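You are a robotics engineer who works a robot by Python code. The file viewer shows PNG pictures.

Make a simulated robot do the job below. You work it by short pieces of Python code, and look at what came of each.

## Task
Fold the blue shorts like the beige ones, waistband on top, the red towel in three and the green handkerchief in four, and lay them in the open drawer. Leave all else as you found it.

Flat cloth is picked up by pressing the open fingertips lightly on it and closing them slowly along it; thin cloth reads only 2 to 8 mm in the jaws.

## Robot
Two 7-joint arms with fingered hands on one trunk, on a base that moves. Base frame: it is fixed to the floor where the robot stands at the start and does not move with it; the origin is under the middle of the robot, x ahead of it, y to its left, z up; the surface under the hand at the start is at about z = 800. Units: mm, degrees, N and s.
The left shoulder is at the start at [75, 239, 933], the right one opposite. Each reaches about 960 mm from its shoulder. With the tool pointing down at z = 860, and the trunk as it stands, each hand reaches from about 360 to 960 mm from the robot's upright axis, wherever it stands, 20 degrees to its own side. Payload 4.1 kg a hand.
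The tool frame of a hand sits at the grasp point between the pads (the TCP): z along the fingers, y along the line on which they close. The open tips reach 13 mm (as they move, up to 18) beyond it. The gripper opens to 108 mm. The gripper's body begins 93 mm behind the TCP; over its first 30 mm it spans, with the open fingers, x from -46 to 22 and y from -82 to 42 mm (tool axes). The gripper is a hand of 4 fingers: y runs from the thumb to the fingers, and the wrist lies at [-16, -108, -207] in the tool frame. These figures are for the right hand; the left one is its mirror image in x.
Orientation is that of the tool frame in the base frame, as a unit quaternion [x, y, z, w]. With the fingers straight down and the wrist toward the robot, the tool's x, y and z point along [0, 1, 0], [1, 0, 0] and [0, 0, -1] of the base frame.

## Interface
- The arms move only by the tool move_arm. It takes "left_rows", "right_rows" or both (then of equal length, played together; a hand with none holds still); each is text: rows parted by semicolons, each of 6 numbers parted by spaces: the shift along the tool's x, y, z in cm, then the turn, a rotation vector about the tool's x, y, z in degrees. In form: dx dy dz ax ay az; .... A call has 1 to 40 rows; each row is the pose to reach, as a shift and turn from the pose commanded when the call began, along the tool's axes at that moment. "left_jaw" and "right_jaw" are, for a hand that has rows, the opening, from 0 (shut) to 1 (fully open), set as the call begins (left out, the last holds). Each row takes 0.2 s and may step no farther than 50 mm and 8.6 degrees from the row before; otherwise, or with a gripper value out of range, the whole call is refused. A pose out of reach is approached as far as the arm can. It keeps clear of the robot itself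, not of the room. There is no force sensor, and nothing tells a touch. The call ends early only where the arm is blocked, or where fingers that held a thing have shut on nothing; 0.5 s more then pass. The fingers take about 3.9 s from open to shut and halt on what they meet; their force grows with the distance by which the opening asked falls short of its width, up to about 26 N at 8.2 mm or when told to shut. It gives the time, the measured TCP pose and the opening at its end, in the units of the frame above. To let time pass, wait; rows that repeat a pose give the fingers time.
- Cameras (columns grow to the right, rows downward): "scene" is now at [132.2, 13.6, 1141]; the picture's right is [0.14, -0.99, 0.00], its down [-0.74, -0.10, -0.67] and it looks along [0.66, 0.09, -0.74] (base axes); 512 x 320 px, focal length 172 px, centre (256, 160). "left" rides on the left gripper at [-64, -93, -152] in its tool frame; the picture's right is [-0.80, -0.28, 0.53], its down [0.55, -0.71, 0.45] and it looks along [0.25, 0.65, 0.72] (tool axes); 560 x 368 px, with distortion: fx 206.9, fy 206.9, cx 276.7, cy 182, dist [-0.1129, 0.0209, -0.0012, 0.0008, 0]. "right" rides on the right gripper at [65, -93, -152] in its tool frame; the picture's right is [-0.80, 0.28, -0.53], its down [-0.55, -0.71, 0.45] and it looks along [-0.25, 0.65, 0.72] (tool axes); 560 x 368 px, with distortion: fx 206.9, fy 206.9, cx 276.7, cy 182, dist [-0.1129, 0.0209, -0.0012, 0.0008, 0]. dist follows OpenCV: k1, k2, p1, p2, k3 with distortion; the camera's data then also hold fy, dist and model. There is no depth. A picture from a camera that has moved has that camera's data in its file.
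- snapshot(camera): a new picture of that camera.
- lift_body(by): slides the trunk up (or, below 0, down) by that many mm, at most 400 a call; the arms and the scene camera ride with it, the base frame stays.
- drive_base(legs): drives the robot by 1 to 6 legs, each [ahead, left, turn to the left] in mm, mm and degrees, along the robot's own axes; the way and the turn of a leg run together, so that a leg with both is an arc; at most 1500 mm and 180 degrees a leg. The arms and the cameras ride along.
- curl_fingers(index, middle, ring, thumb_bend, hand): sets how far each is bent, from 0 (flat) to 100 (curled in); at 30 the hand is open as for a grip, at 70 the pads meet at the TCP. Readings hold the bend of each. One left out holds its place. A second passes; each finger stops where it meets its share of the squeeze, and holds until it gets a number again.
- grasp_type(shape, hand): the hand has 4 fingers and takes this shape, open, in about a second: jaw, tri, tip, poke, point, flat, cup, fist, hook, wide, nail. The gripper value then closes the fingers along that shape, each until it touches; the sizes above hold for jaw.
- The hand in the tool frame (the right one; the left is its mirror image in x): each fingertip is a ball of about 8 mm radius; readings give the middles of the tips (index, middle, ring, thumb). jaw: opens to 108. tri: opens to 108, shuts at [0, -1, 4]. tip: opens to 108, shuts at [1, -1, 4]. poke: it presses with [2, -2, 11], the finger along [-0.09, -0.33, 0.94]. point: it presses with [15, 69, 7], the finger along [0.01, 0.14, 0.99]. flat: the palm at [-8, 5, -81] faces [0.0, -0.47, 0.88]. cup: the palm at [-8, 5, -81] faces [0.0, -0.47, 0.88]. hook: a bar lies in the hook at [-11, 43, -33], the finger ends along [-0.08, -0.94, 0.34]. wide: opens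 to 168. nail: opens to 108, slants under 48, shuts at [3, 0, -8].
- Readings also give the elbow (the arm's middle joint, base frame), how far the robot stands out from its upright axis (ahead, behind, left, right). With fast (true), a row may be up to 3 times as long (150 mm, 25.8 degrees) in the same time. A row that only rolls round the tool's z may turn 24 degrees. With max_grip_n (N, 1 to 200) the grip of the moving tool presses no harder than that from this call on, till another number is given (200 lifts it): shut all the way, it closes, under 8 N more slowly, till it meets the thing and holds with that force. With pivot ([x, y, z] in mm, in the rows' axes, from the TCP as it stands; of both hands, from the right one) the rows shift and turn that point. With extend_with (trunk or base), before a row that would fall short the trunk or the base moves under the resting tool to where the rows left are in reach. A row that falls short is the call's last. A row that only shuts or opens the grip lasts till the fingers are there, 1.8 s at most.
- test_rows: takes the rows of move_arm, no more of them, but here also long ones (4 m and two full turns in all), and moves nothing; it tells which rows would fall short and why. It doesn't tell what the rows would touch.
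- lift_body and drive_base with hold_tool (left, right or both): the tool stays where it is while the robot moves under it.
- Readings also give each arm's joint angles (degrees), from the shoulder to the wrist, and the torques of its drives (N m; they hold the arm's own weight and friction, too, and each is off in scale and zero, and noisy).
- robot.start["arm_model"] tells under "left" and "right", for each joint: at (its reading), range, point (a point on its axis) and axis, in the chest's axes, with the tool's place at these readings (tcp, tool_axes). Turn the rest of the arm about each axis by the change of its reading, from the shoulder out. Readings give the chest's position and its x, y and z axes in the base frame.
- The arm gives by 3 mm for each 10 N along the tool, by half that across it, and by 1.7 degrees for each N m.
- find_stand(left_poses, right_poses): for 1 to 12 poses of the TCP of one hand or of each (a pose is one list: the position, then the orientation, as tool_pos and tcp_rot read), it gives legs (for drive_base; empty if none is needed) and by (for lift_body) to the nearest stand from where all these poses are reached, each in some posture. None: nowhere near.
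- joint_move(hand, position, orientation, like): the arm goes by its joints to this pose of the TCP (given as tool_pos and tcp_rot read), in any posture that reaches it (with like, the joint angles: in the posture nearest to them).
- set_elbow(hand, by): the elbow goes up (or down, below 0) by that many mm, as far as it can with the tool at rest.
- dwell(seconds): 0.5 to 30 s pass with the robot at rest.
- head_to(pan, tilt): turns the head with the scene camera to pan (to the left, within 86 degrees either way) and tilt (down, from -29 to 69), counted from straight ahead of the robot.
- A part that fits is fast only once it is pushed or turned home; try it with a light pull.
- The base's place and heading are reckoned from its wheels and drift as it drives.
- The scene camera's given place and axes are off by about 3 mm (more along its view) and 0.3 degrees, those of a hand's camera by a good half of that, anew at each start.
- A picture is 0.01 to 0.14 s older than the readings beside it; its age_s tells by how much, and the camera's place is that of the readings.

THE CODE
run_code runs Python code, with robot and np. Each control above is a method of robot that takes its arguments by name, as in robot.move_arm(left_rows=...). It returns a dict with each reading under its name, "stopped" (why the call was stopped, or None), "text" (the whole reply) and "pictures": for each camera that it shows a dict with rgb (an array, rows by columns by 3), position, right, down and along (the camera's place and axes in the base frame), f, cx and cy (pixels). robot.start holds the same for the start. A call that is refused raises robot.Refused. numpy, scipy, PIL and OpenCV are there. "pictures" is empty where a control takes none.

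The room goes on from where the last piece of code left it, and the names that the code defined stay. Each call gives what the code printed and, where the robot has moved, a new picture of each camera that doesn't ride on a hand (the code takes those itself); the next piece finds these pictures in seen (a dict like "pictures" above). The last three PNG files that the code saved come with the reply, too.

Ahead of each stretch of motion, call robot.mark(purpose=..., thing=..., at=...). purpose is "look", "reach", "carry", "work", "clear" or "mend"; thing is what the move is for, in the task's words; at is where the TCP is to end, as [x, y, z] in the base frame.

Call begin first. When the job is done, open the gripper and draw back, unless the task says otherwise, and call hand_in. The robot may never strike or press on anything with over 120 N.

Request:
begin()

```text
The code runs in /workdir/runs/start0.
clock: 0.0
left_tool_pos: [465.7, 515.7, 995.3]
left_tcp_rot: [0.707, 0.707, -0.001, -0.002]
left_finger_gap: 107.5
left_shape: jaw
left_bend: [30.0, 30.0, 30.0, 30.0]
left_fingertips: [[-8.5, 60.8, 4.2], [10.0, 61.8, 3.8], [28.4, 62.1, -0.7], [7.3, -61.4, 1.6]]
left_joint angles: [12.9, 92.0, 33.1, 117.5, 93.7, -97.8, 31.7]
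left_joint torques: [11.02, 22.98, 8.42, -0.88, -0.93, 0.99, 0.0]
left_elbow: [119.0, 619.0, 971.0]
right_tool_pos: [625.6, 95.4, 1021.4]
right_tcp_rot: [0.707, 0.707, -0.001, 0.0]
right_finger_gap: 107.8
right_shape: jaw
right_bend: [30.0, 30.0, 30.0, 30.0]
right_fingertips: [[10.0, 60.9, 4.2], [-10.4, 62.3, 4.4], [-27.8, 62.2, -1.1], [-6.4, -60.5, 2.2]]
right_joint angles: [117.2, 30.6, -69.4, 68.8, -98.6, 91.6, -116.8]
right_joint torques: [21.11, 7.96, 5.62, -2.8, 0.44, -0.28, -0.09]
right_elbow: [422.0, -233.0, 1155.0]
trunk travel left (down, up): [-439.0, 501.0]
robot x, y, heading: [-2.5, -0.7, -0.3]
stands out: [710.0, 290.0, 690.0, 310.0]
chest position: [3.2, 2.1, 931.9]
chest axes: [[1.0, 0.0, -0.0034], [0.0, 1.0, -0.0023], [0.0034, 0.0023, 1.0]]
head pan, tilt: [7.9, 47.7]
at 0 s; pictures: scene
```

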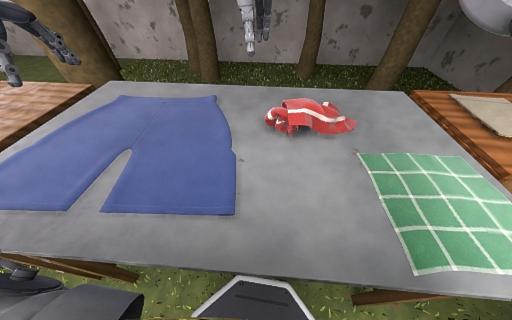

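```python
import numpy as np, cv2
from PIL import Image
print(robot.start.keys())
print(robot.start['arm_model'])
def save(p,name,s=2):
    im=Image.fromarray(p['rgb']); im=im.resize((im.width*s,im.height*s),Image.LANCZOS); im.save(name)
P={}
for c in ['scene','left','right']:
    r=robot.snapshot(camera=c)
    p=r['pictures'][c]; P[c]=p
    print(c,{k:v for k,v in p.items() if k!='rgb'})
    save(p,c+'.png',3 if c=='scene' else 2)
```

```text
dict_keys(['stopped', 'text', 'clock', 'left_tool_pos', 'left_tcp_rot', 'left_finger_gap', 'left_shape', 'left_bend', 'left_fingertips', 'left_joint angles', 'left_joint torques', 'left_elbow', 'right_tool_pos', 'right_tcp_rot', 'right_finger_gap', 'right_shape', 'right_bend', 'right_fingertips', 'right_joint angles', 'right_joint torques', 'right_elbow', 'trunk travel left (down, up)', 'robot x, y, heading', 'stands out', 'chest position', 'chest axes', 'head pan, tilt', 'pictures', 'arm_model'])
{'left': {'at': [12.87, 91.98, 33.14, 117.46, 93.68, -97.76, 31.68], 'range': [[-66.0, 170.0], [-23.0, 147.0], [-147.0, 147.0], [2.0, 144.0], [-164.0, 164.0], [-115.0, 115.0], [-172.0, 172.0]], 'point': [[66.8, 163.5, 0.9], [71.6, 236.9, 1.6], [78.3, 351.5, 6.6], [115.9, 616.5, 40.8], [190.1, 588.1, 117.2], [350.0, 526.0, 276.0], [383.2, 526.2, 232.1]], 'axis': [[0.001, -0.9547, -0.2977], [0.9741, -0.0663, 0.216], [-0.0583, -0.9974, -0.0434], [0.7154, -0.0114, -0.6986], [-0.591, 0.5235, -0.6137], [-0.4178, -0.8494, -0.3223], [-0.604, -0.0053, 0.797]], 'slides': [False, False, False, False, False, False, False], 'tcp': [458.8, 511.1, 69.2], 'tool_axes': [[-0.0008, 1.0, 0.006], [1.0, 0.0008, 0.0027], [0.0027, 0.006, -1.0]]}, 'right': {'at': [117.2, 30.63, -69.37, 68.84, -98.57, 91.57, -116.79], 'range': [[-66.0, 170.0], [-23.0, 147.0], [-147.0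, 147.0], [2.0, 144.0], [-164.0, 164.0], [-115.0, 115.0], [-172.0, 172.0]], 'point': [[66.8, -167.8, 0.1], [86.0, -232.1, 30.3], [185.2, -242.6, 87.3], [417.6, -236.0, 224.3], [478.7, -155.8, 269.0], [509.1, 73.8, 300.8], [542.5, 73.9, 257.0]], 'axis': [[-0.001, -0.956, 0.2933], [0.46, -0.2609, -0.8487], [0.8634, -0.0918, 0.4962], [-0.5036, -0.0945, 0.8588], [0.3415, 0.8913, 0.2983], [-0.7097, 0.4526, -0.5399], [0.6066, 0.0029, -0.795]], 'slides': [False, False, False, False, False, False, False], 'tcp': [618.6, 90.7, 94.5], 'tool_axes': [[0.0, 1.0, 0.0036], [1.0, 0.0, 0.006], [0.006, 0.0036, -1.0]]}}
scene {'position': array([ 132.2,   13.6, 1141. ]), 'right': array([ 0.1383, -0.9904,  0.0018]), 'down': array([-0.7351, -0.1039, -0.6699]), 'along': array([ 0.6636,  0.0913, -0.7424]), 'f': 171.6, 'cx': 256.0, 'cy': 160.0, 'age_s': 0.111}
left {'position': array([ 373.8,  451. , 1147.8]), 'right': array([-0.2855, -0.7961, -0.5336]), 'down': array([-0.7075,  0.5507, -0.443 ]), 'along': array([ 0.6465,  0.251 , -0.7205]), 'f': 206.9, 'cx': 276.7, 'cy': 182.0, 'fy': 206.9, 'dist': array([-0.1129,  0.0209, -0.0012,  0.0008,  0.    ]), 'model': 'radial', 'age_s': 0.092}
right {'position': array([ 533.3,  159.5, 1172.8]), 'right': array([ 0.2825, -0.7984,  0.5317]), 'down': array([-0.7068, -0.5481, -0.4473]), 'along': array([ 0.6486, -0.2494, -0.7192]), 'f': 206.9, 'cx': 276.7, 'cy': 182.0, 'fy': 206.9, 'dist': array([-0.1129,  0.0209, -0.0012,  0.0008,  0.    ]), 'model': 'radial', 'age_s': 0.103}
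at 0 s; pictures: scene.png, left.png, right.png
```

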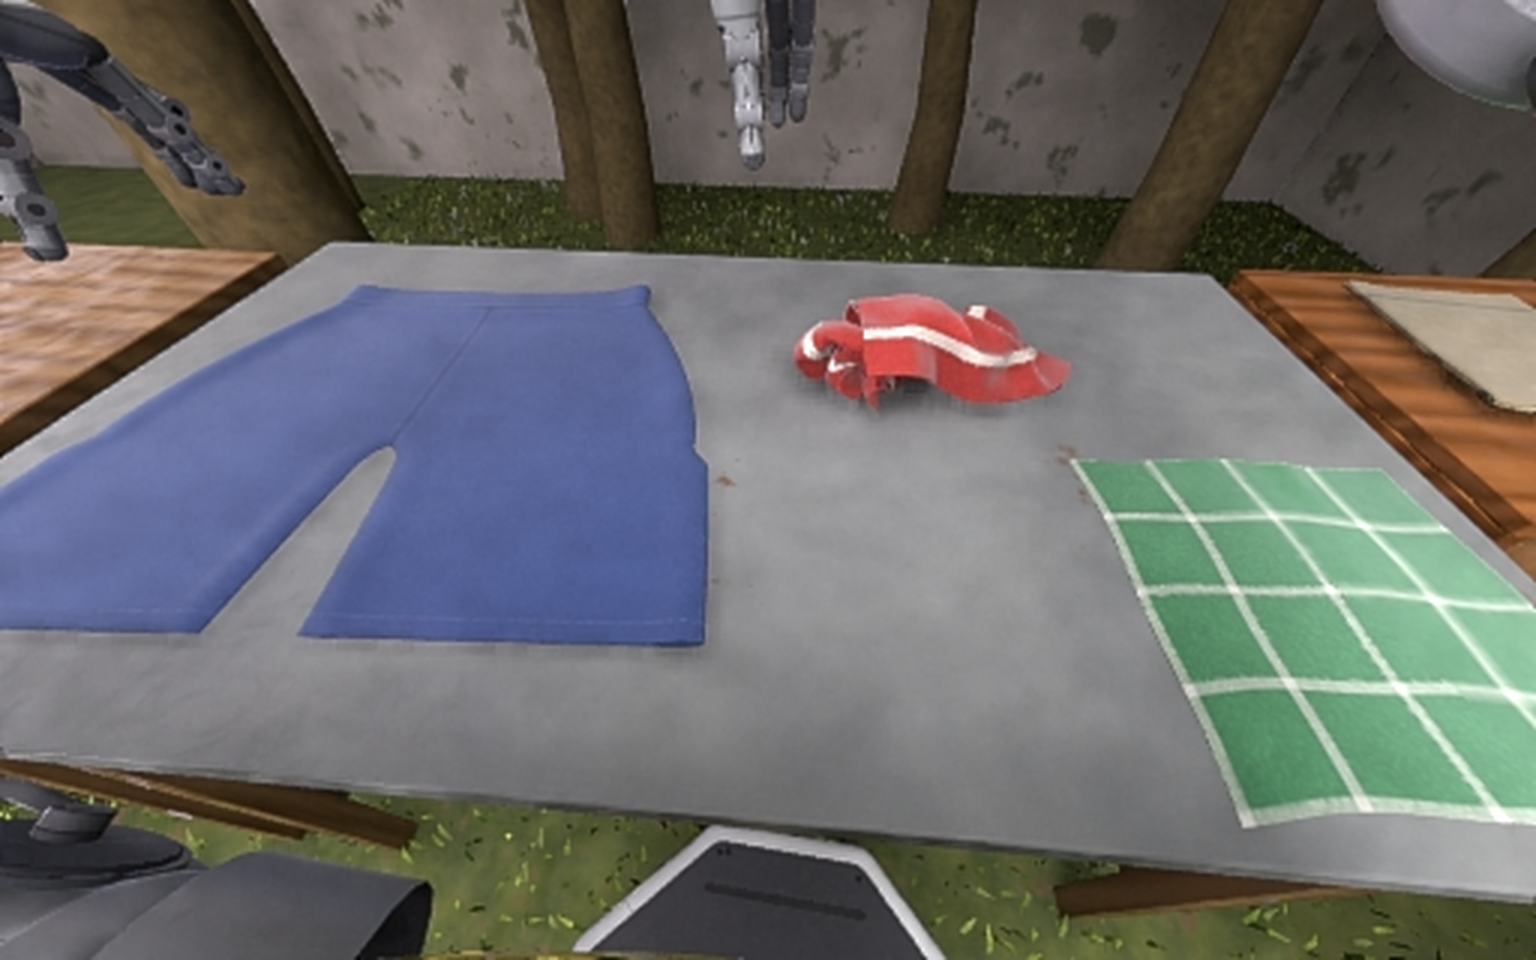

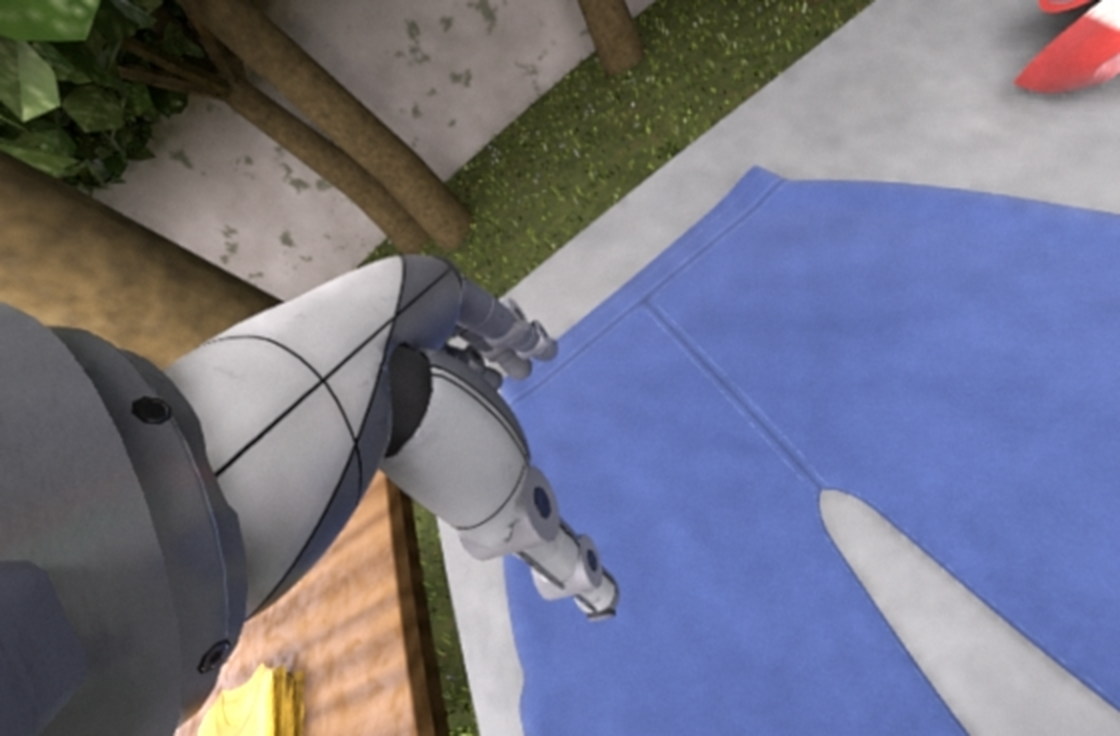

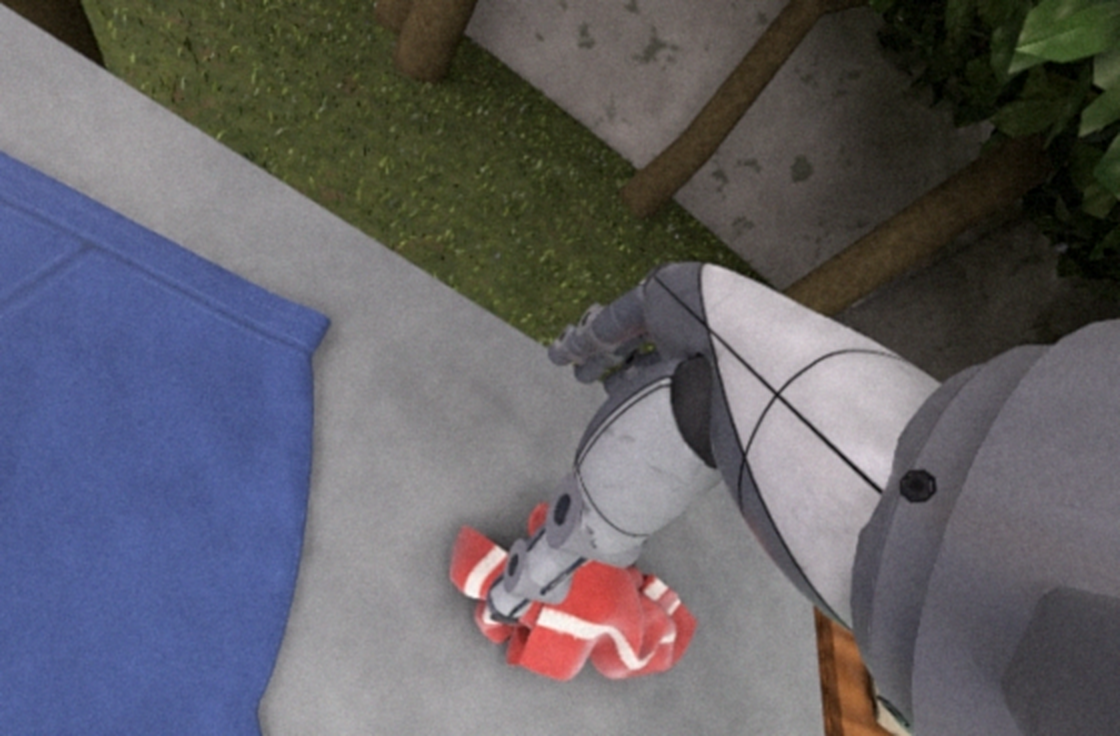

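```python
robot.mark(purpose="look",thing="beige shorts and open drawer",at=[626,95,1021])
r=robot.head_to(pan=-60,tilt=42)
pR=r['pictures']['scene']; save(pR,'sR.png',3)
print({k:v for k,v in pR.items() if k!='rgb'})
r=robot.head_to(pan=60,tilt=42)
pL=r['pictures']['scene']; save(pL,'sL.png',3)
print({k:v for k,v in pL.items() if k!='rgb'})
```

```text
Traceback (most recent call last):
  File "code2", line 4, in <module>
    pR=r['pictures']['scene']; save(pR,'sR.png',3)
       ~~~~~~~~~~~~~^^^^^^^^^
KeyError: 'scene'
at 2 s; pictures: scene
```

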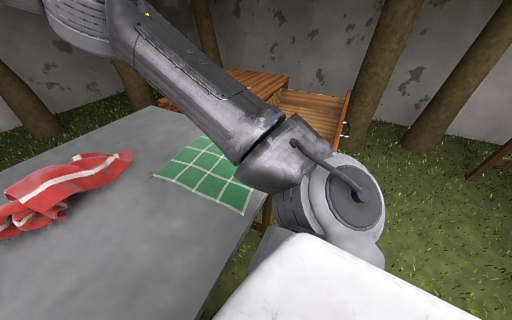

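```python
def snap(c='scene',name=None,s=None):
    r=robot.snapshot(camera=c); p=r['pictures'][c]
    if name: save(p,name,s or (3 if c=='scene' else 2))
    return p
pR=snap('scene','sR.png')
print({k:v for k,v in pR.items() if k!='rgb'})
print(r['text'])
r=robot.head_to(pan=45,tilt=45)
pL=snap('scene','sL.png')
print({k:v for k,v in pL.items() if k!='rgb'})
```

```text
{'position': array([  95.8,  -69.8, 1149.5]), 'right': array([-0.8654, -0.5011,  0.0041]), 'down': array([-0.3374,  0.5766, -0.7441]), 'along': array([ 0.3705, -0.6454, -0.668 ]), 'f': 171.6, 'cx': 256.0, 'cy': 160.0, 'age_s': 0.097}
clock: 1.8
left_tool_pos: [466.0, 515.6, 995.0]
left_tcp_rot: [0.707, 0.707, -0.002, -0.002]
left_finger_gap: 107.5
left_shape: jaw
left_bend: [30.0, 30.0, 30.0, 30.0]
left_fingertips: [[-8.5, 60.8, 4.2], [10.0, 61.8, 3.8], [28.4, 62.1, -0.7], [7.3, -61.4, 1.6]]
left_joint angles: [12.9, 92.0, 33.0, 117.4, 93.7, -97.7, 31.7]
left_joint torques: [11.02, 23.26, 8.98, -1.18, -0.97, 1.02, -0.02]
left_elbow: [119.0, 619.0, 971.0]
right_tool_pos: [625.9, 95.4, 1021.4]
right_tcp_rot: [0.707, 0.707, -0.001, 0.0]
right_finger_gap: 107.8
right_shape: jaw
right_bend: [30.0, 30.0, 30.0, 30.0]
right_fingertips: [[10.0, 60.9, 4.2], [-10.4, 62.3, 4.4], [-27.8, 62.2, -1.1], [-6.4, -60.5, 2.2]]
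right_joint angles: [117.2, 30.6, -69.4, 68.7, -98.5, 91.6, -116.9]
right_joint torques: [21.2, 7.6, 5.77, -2.97, 0.45, -0.3, -0.06]
right_elbow: [422.0, -233.0, 1155.0]
trunk travel left (down, up): [-439.0, 501.0]
robot x, y, heading: [-2.5, -0.7, -0.3]
stands out: [710.0, 290.0, 690.0, 310.0]
chest position: [3.2, 2.1, 931.9]
chest axes: [[1.0, 0.0, -0.0034], [0.0, 1.0, -0.0023], [0.0034, 0.0023, 1.0]]
head pan, tilt: [-59.9, 41.9]
{'position': array([ 111.5,   60.1, 1144.7]), 'right': array([ 0.7061, -0.7081, -0.0008]), 'down': array([-0.5034, -0.5012, -0.7038]), 'along': array([ 0.498 ,  0.4974, -0.7104]), 'f': 171.6, 'cx': 256.0, 'cy': 160.0, 'age_s': 0.111}
at 4 s; pictures: scene, sR.png, sL.png
```

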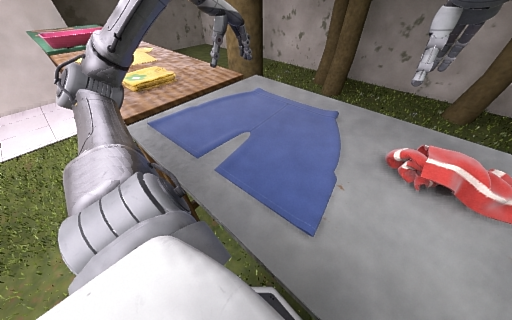

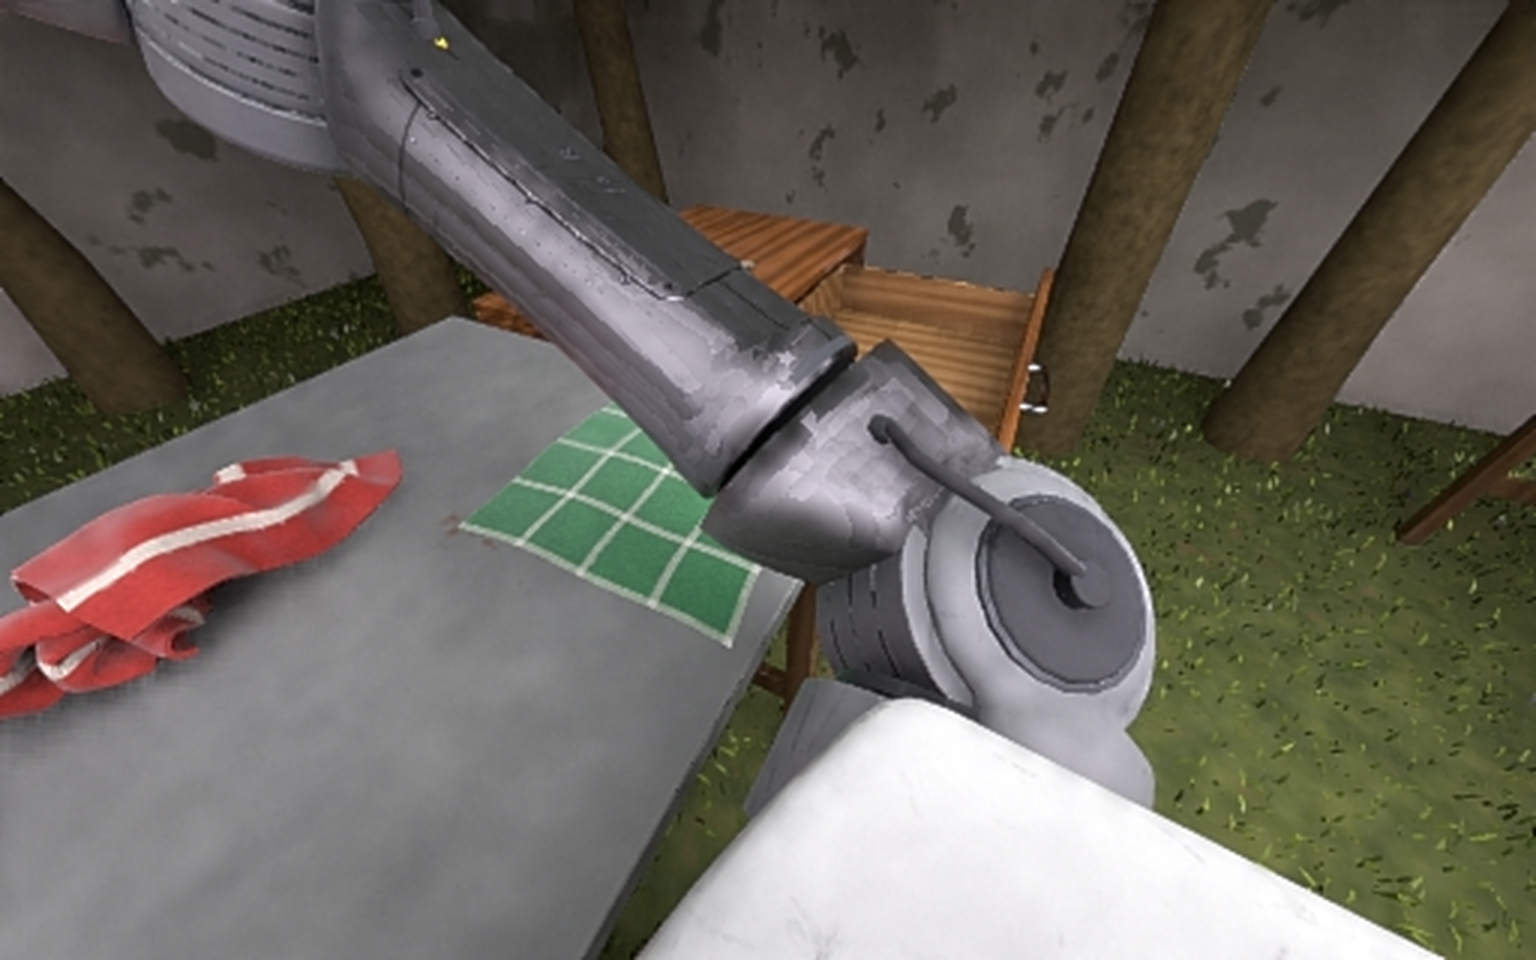

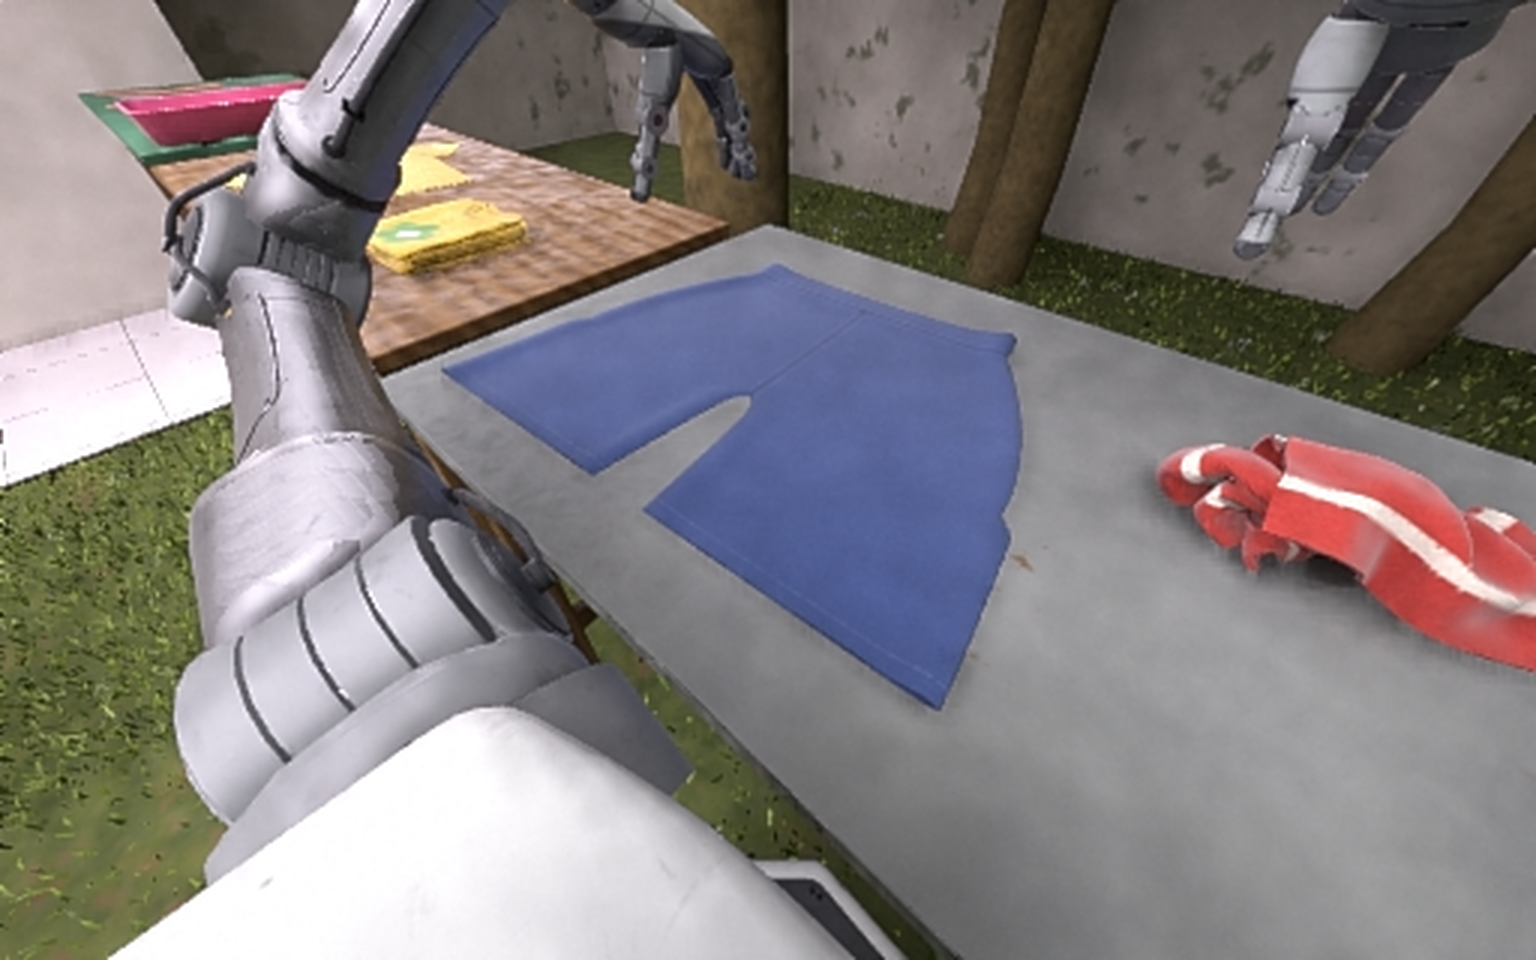

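```python
def proj(p,X):
    X=np.asarray(X,float); d=X-p['position']
    x=d@p['right']; y=d@p['down']; z=d@p['along']
    zz=np.where(z>1,z,np.nan)
    a=x/zz; b=y/zz
    if 'dist' in p:
        k1,k2,p1,p2,k3=p['dist']; r2=a*a+b*b
        bad=r2>3.2
        rad=1+k1*r2+k2*r2**2+k3*r2**3
        a,b=a*rad+2*p1*a*b+p2*(r2+2*a*a), b*rad+p1*(r2+2*b*b)+2*p2*a*b
        a=np.where(bad,np.nan,a)
    return np.stack([p['cx']+p['f']*a,p['cy']+p.get('fy',p['f'])*b],-1)
def ray(p,u,v):
    a=(u-p['cx'])/p['f']; b=(v-p['cy'])/p.get('fy',p['f'])
    if 'dist' in p:
        K=np.array([[p['f'],0,p['cx']],[0,p['fy'],p['cy']],[0,0,1]])
        q=cv2.undistortPointsIter(np.array([[[u,v]]],float),K,np.array(p['dist']),None,None,(3,50,1e-9))
        a,b=q[0,0]
    d=a*p['right']+b*p['down']+p['along']; return d/np.linalg.norm(d)
def onz(p,u,v,z=800):
    d=ray(p,u,v); return p['position']+d*(z-p['position'][2])/d[2]
def tri(obs):
    A=np.zeros((3,3));b=np.zeros(3)
    for p,u,v in obs:
        d=ray(p,u,v); M=np.eye(3)-np.outer(d,d); A+=M; b+=M@p['position']
    X=np.linalg.solve(A,b)
    return X,[np.round(proj(p,X)-[u,v],1) for p,u,v in obs]
def ortho(p,name=None,z=800,xr=(150,950),yr=(-750,850),res=1.0,grid=100):
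    xs=np.arange(xr[1],xr[0],-res); ys=np.arange(yr[1],yr[0],-res)
    XX,YY=np.meshgrid(xs,ys,indexing='ij')
    uv=proj(p,np.stack([XX,YY,np.full_like(XX,z)],-1)); uv=np.nan_to_num(uv,nan=-100).astype(np.float32)
    im=cv2.remap(p['rgb'],uv[...,0]-0.5*('dist' not in p),uv[...,1]-0.5*('dist' not in p),cv2.INTER_CUBIC)
    im=np.ascontiguousarray(im)
    if grid:
        ov=im.copy()
        for x in range(int(np.ceil(xr[0]/grid)*grid),int(xr[1]),grid):
            r=int((xr[1]-x)/res); cv2.line(ov,(0,r),(im.shape[1],r),(255,255,0),1); cv2.putText(im,str(x),(2,r-2),0,0.45,(255,255,0),1);cv2.putText(ov,str(x),(2,r-2),0,0.45,(255,255,0),1)
        for y in range(int(np.ceil(yr[0]/grid)*grid),int(yr[1]),grid):
            c=int((yr[1]-y)/res); cv2.line(ov,(c,0),(c,im.shape[0]),(255,255,0),1); cv2.putText(im,str(y),(c+2,12),0,0.45,(255,255,0),1);cv2.putText(ov,str(y),(c+2,12),0,0.45,(255,255,0),1)
        im=cv2.addWeighted(im,0.65,ov,0.35,0)
    if name: Image.fromarray(im).save(name)
    return im
_=ortho(P['scene'],'o1.png',yr=(-900,850))
_=ortho(pL,'o2.png')
_=ortho(pR,'o3.png',xr=(-200,900),yr=(-1300,200))
print(tri([(P['scene'],648/3,287/3),(P['right'],330/2,320/2),(P['left'],756/2,167/2)]))
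print(tri([(P['scene'],391/3,447/3),(P['left'],823/2,490/2)]))
```

```text
(array([749.42448576, 258.59643825, 806.2784496 ]), [array([0.2, 0. ]), array([-0.4, -0.8]), array([0.5, 0.1])])
(array([434.25704929, 417.71174741, 796.531513  ]), [array([ 0.7, -0.6]), array([0.2, 1.7])])
at 4 s; pictures: o1.png, o2.png, o3.png
```

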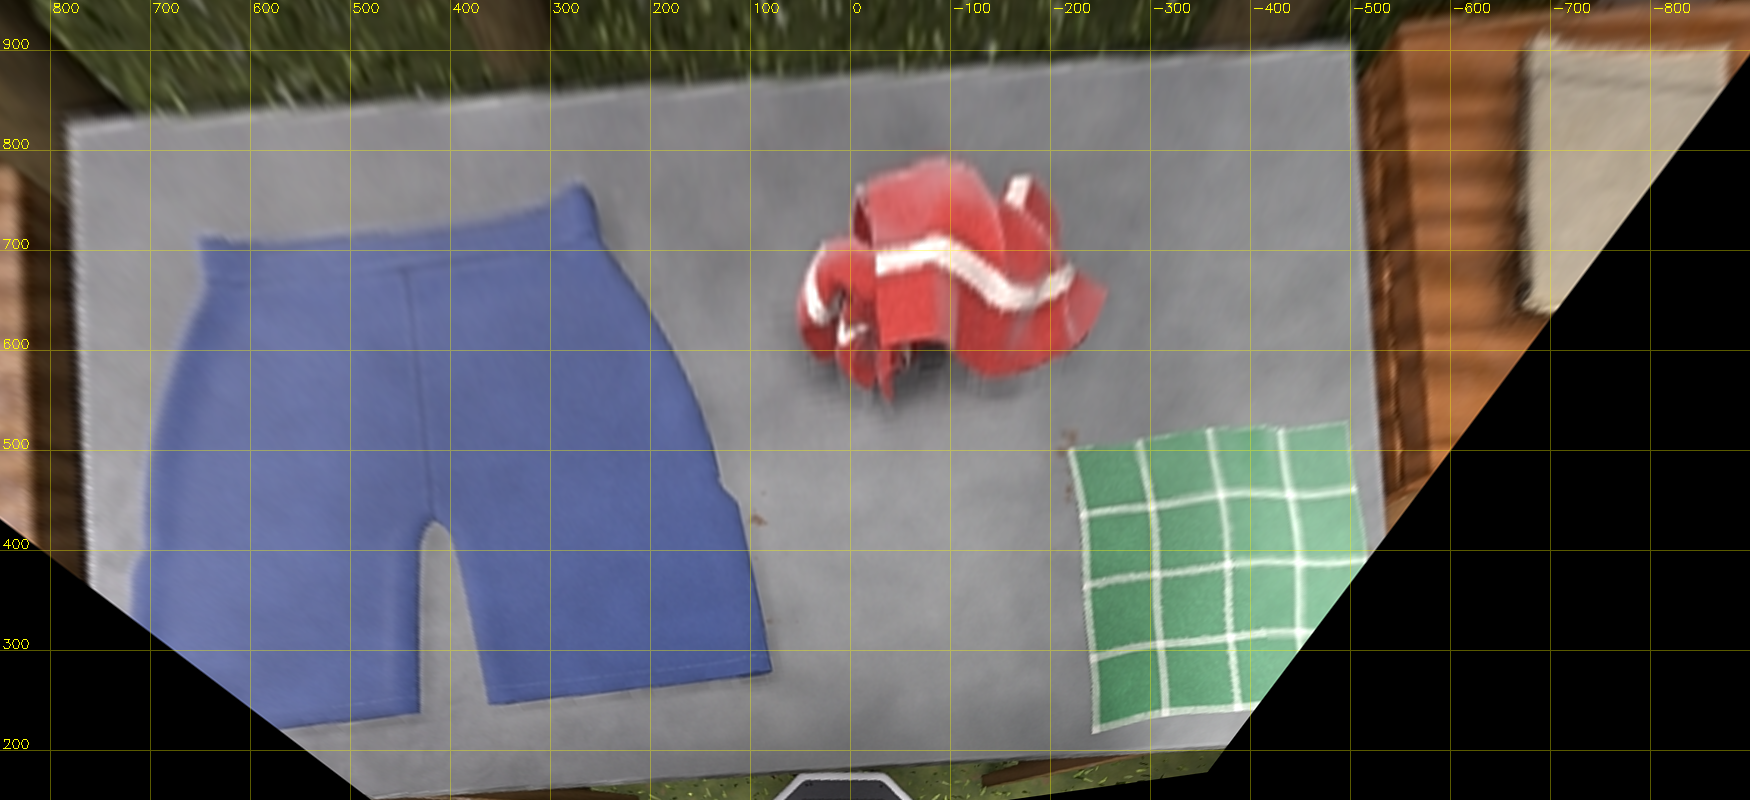

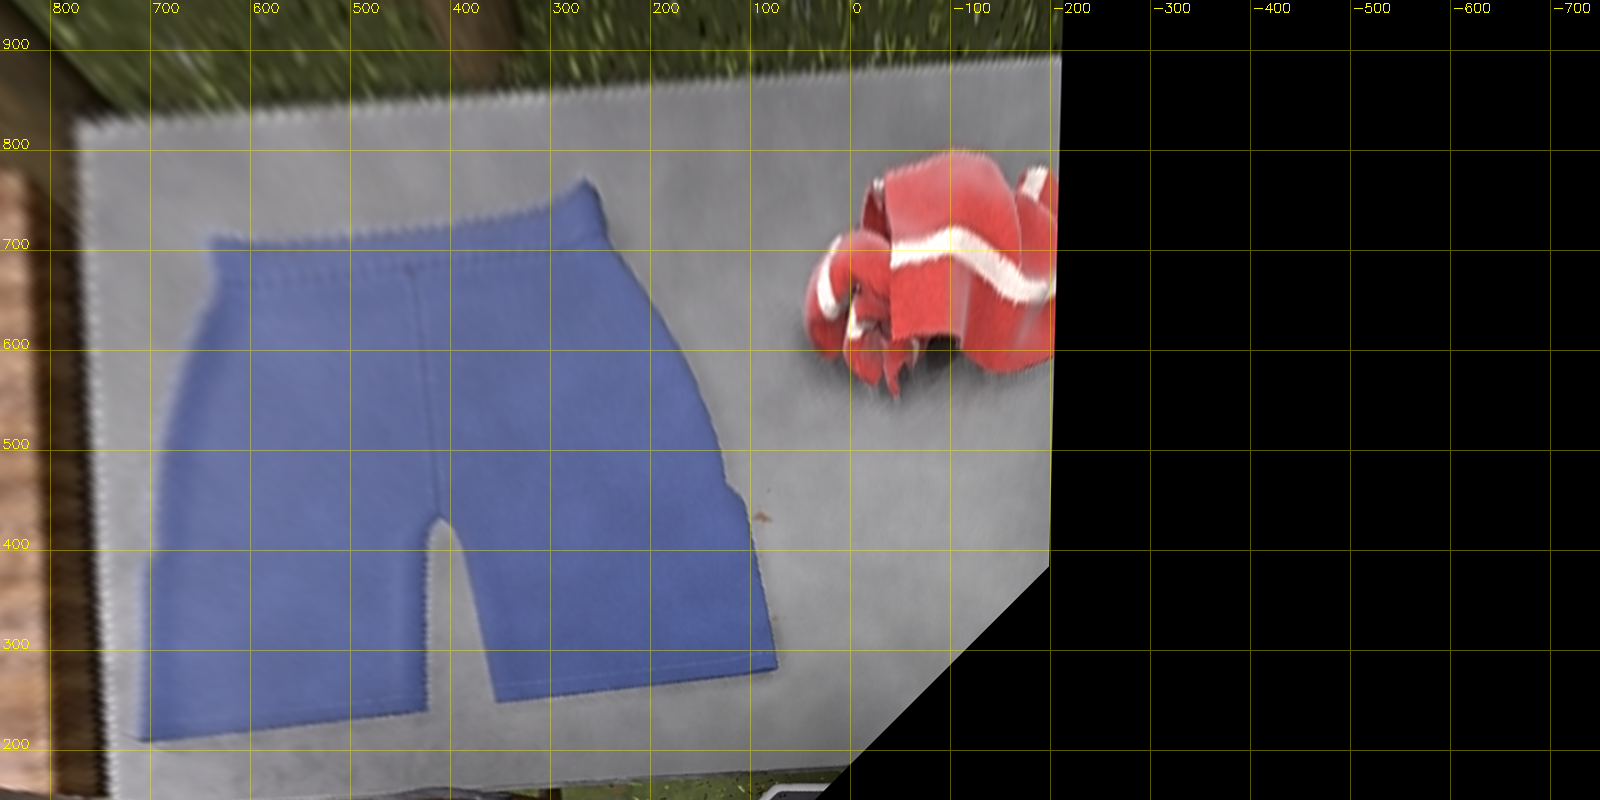

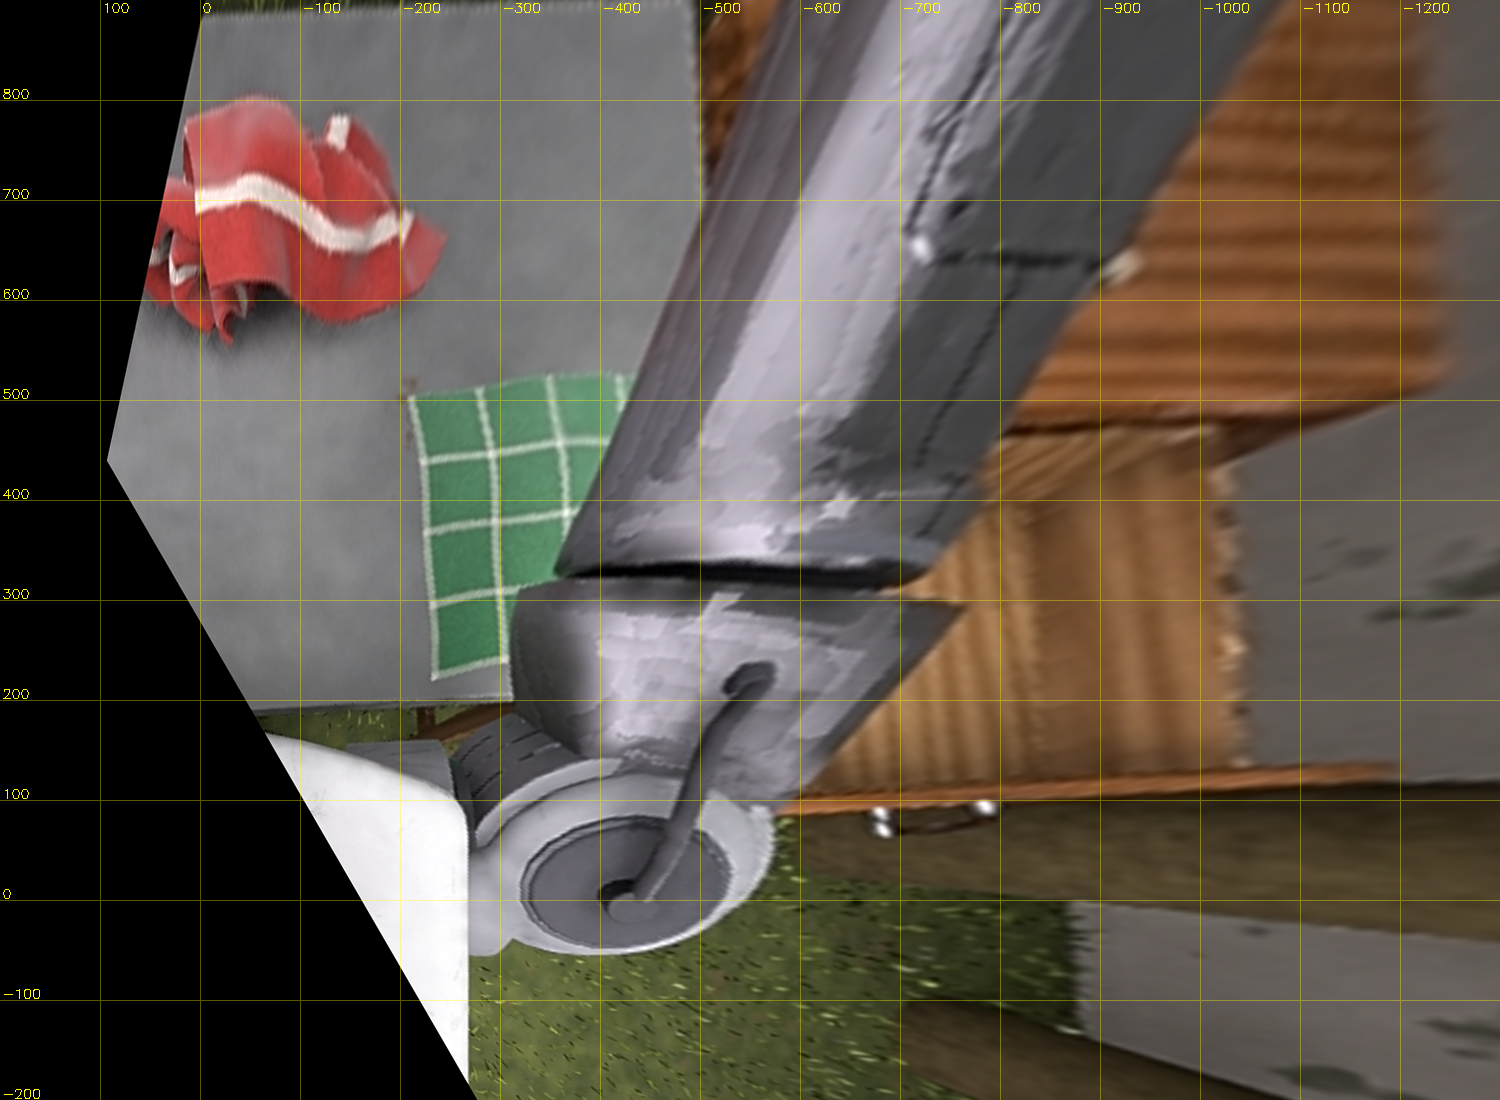

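```python
from scipy.spatial.transform import Rotation as Rot, Slerp
from scipy.optimize import least_squares
AM=robot.start['arm_model']
def rodr(a,t):
    K=np.array([[0,-a[2],a[1]],[a[2],0,-a[0]],[-a[1],a[0],0]]); return np.eye(3)+np.sin(t)*K+(1-np.cos(t))*K@K
MD={}
for h in AM:
    m=AM[h]; ax=np.array(m['axis']); ax/=np.linalg.norm(ax,axis=1)[:,None]
    MD[h]=dict(at=np.array(m['at']),rg=np.array(m['range']),pt=np.array(m['point']),ax=ax,tcp=np.array(m['tcp']),R=Rot.from_matrix(np.array(m['tool_axes']).T).as_matrix())
def fk(h,q,full=False):
    m=MD[h]; R=np.eye(3); t=np.zeros(3); pts=[];axs=[]
    for i in range(7):
        pts.append(R@m['pt'][i]+t); axs.append(R@m['ax'][i])
        Ri=rodr(m['ax'][i],np.radians(q[i]-m['at'][i])); ti=m['pt'][i]-Ri@m['pt'][i]
        t=R@ti+t; R=R@Ri
    if full: return R@m['tcp']+t,R@m['R'],np.array(pts),np.array(axs)
    return R@m['tcp']+t,R@m['R']
def ik(h,p,R,q0,iters=60,marg=3):
    m=MD[h]; q=np.array(q0,float); lo=m['rg'][:,0]+marg; hi=m['rg'][:,1]-marg
    mid=(lo+hi)/2; half=(hi-lo)/2
    for it in range(iters):
        pp,RR,pts,axs=fk(h,q,True)
        e=np.r_[p-pp,200*Rot.from_matrix(R@RR.T).as_rotvec()]
        if np.linalg.norm(e)<0.3 and it>5: break
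        J=np.vstack([np.cross(axs,pp-pts).T,200*axs.T])
        s=(q-mid)/half; w=1/(1+20*s**10)
        Jw=J*w
        pinv=(w[:,None]*Jw.T)@np.linalg.inv(Jw@Jw.T+15**2*np.eye(6))
        dq=pinv@e
        g=-0.05*s**7
        dq+=g-pinv@(J@g)
        n=np.abs(dq).max(); 
        if n>0.3: dq*=0.3/n
        q=np.clip(q+np.degrees(dq),lo,hi)
    pp,RR=fk(h,q); err=np.linalg.norm(np.r_[p-pp,200*Rot.from_matrix(R@RR.T).as_rotvec()])
    return q,err
R0=np.array([[0,1,0],[1,0,0],[0,0,-1]],float).T
def Rz(a): return Rot.from_euler('z',a,degrees=True).as_matrix()
def Rax(v,a): v=np.array(v,float); return Rot.from_rotvec(v/np.linalg.norm(v)*np.radians(a)).as_matrix()
qL0=np.array(r['left_joint angles']); qR0=np.array(r['right_joint angles'])
print(fk('left',qL0),fk('right',qR0))
for up in [0,200,350]:
    print('trunk',up,'(left arm, yaw 0)')
    for x in [900,800,700,600,500,400,350,300,250,200]:
        row=''
        for y in range(700,-301,-100):
            q,e=ik('left',np.array([x,y,810-932-up]),R0,qL0)
            row+=' . ' if e>3 else ' # '
        print(x,row)
for uv in [(415,835),(1057,900)]: print(onz(P['scene'],uv[0]/3,uv[1]/3,0))
```

```text
(array([459.16854892, 511.14114678,  68.74172802]), array([[-0.00128729,  0.99999808,  0.00147806],
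       [ 0.99998727,  0.00128006,  0.00488167],
       [ 0.00487977,  0.00148433, -0.99998699]])) (array([618.85876582,  90.52383547,  94.43294497]), array([[ 2.99229183e-04,  9.99990859e-01,  4.26519303e-03],
       [ 9.99995394e-01, -3.12107813e-04,  3.01912613e-03],
       [ 3.02042973e-03,  4.26426997e-03, -9.99986346e-01]]))
trunk 0 (left arm, yaw 0)
900  .  .  .  #  #  #  #  .  .  .  . 
800  .  #  #  #  #  #  #  #  #  .  . 
700  #  #  #  #  #  #  #  #  #  #  # 
600  #  #  #  #  #  #  #  #  #  #  # 
500  #  #  #  .  .  .  .  .  #  #  # 
400  #  #  .  .  .  .  .  .  .  #  # 
350  #  #  .  .  .  .  .  .  .  #  # 
300  #  #  .  .  .  .  .  .  .  #  # 
250  #  #  .  .  .  .  .  .  .  .  # 
200  #  #  .  .  .  .  .  .  .  .  . 
trunk 200 (left arm, yaw 0)
900  .  .  .  .  #  #  #  .  .  .  . 
800  .  #  #  #  #  #  #  #  #  .  . 
700  #  #  #  #  #  #  #  #  #  #  . 
600  #  #  #  #  #  #  #  #  #  #  # 
500  #  #  #  #  #  .  #  #  #  #  # 
400  #  #  #  .  .  .  .  .  #  #  # 
350  #  #  .  .  .  .  .  .  .  #  # 
300  #  #  .  .  .  .  .  .  .  .  . 
250  #  #  .  .  .  .  .  .  .  .  . 
200  #  #  .  .  .  .  .  .  .  .  . 
trunk 350 (left arm, yaw 0)
900  .  .  .  .  .  .  .  .  .  .  . 
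800  .  .  #  #  #  #  #  #  .  .  . 
700  .  #  #  #  #  #  #  #  #  #  . 
600  #  #  #  #  #  #  #  #  #  #  . 
500  #  #  #  #  #  #  #  #  #  #  . 
400  #  #  #  #  #  #  #  #  #  #  . 
350  #  #  #  #  #  #  #  #  #  #  . 
300  #  #  #  #  #  .  #  #  .  #  . 
250  #  #  #  #  .  .  #  #  .  .  . 
200  #  #  #  #  .  .  #  .  .  .  . 
[190.73730843 674.93553394   0.        ]
[ 257.56405877 -473.17771878    0.        ]
at 4 s; pictures: none, as the robot has not moved
```

```python
robot.mark(purpose="look",thing="beige shorts",at=[626,95,1021])
r=robot.lift_body(by=330,hold_tool='both')
def show(r):
    for k in ['stopped','clock','left_tool_pos','left_tcp_rot','left_finger_gap','left_joint angles','left_elbow','right_tool_pos','right_tcp_rot','right_finger_gap','right_joint angles','right_elbow','robot x, y, heading','chest position']:
        print(k,r.get(k))
r=robot.head_to(pan=-45,tilt=40)
show(r)
pR2=snap('scene','sR.png')
_=ortho(pR2,'o3.png',xr=(-50,1000),yr=(-1300,200))
```

```text
stopped None
clock 11.7
left_tool_pos [465.5, 515.5, 994.8]
left_tcp_rot [0.708, 0.707, -0.002, -0.002]
left_finger_gap 107.5
left_joint angles [-11.0, 58.5, 17.9, 130.2, 53.9, -79.3, 22.7]
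left_elbow [42.0, 571.0, 1070.0]
right_tool_pos [625.7, 95.5, 1021.3]
right_tcp_rot [0.707, 0.707, -0.001, 0.0]
right_finger_gap 107.8
right_joint angles [94.3, 24.7, -83.5, 86.3, -120.6, 75.9, -92.7]
right_elbow [474.0, -241.0, 1321.0]
robot x, y, heading [-2.5, -0.7, -0.3]
chest position [4.3, 2.7, 1261.8]
at 12 s; pictures: scene, sR.png, o3.png
```

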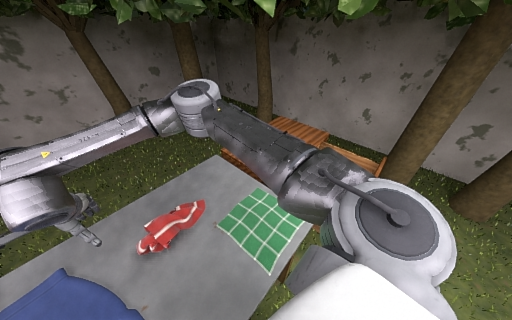

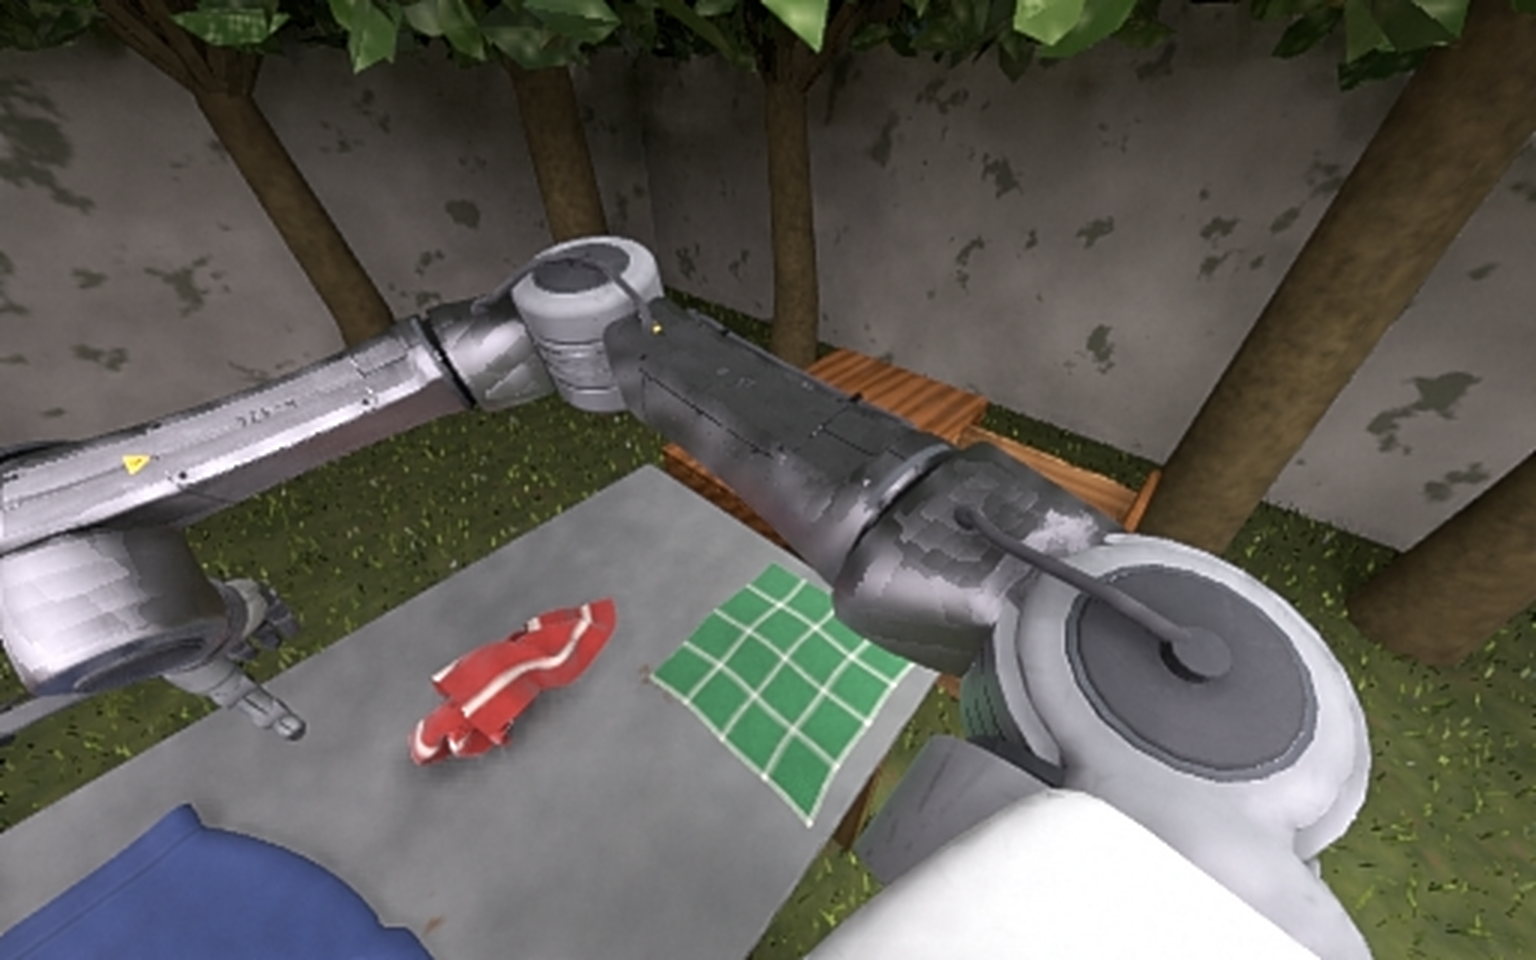

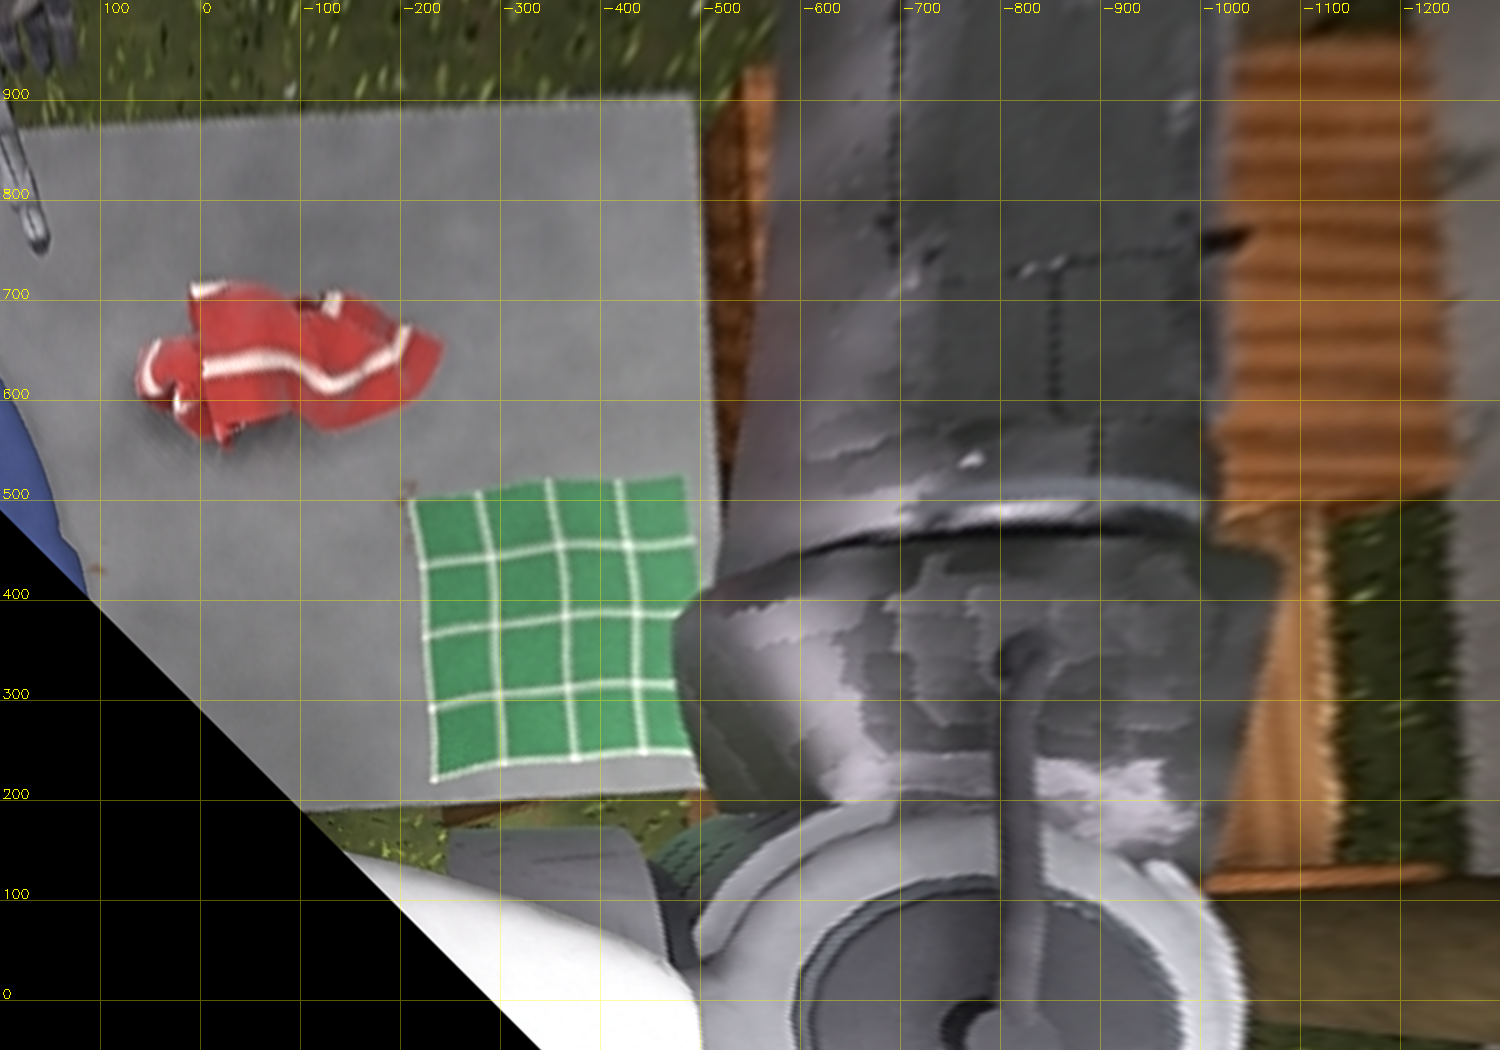

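```python
robot.mark(purpose="look",thing="beige shorts",at=[626,95,1021])
r=robot.set_elbow(hand='right',by=-230)
show(r)
pR2=snap('scene','sR.png')
_=ortho(pR2,'o3.png',xr=(-50,1000),yr=(-1300,200))
```

```text
stopped None
clock 13.2
left_tool_pos [465.5, 515.5, 995.1]
left_tcp_rot [0.708, 0.707, -0.002, -0.002]
left_finger_gap 107.5
left_joint angles [-10.9, 58.4, 17.8, 130.1, 53.8, -79.3, 22.7]
left_elbow [42.0, 570.0, 1070.0]
right_tool_pos [625.4, 95.2, 1021.6]
right_tcp_rot [0.707, 0.707, -0.002, -0.001]
right_finger_gap 107.8
right_joint angles [60.0, 9.3, -35.7, 92.2, -161.9, 105.2, -126.8]
right_elbow [428.0, -218.0, 1094.0]
robot x, y, heading [-2.5, -0.7, -0.3]
chest position [4.0, 2.9, 1262.7]
at 13 s; pictures: scene, sR.png, o3.png
```

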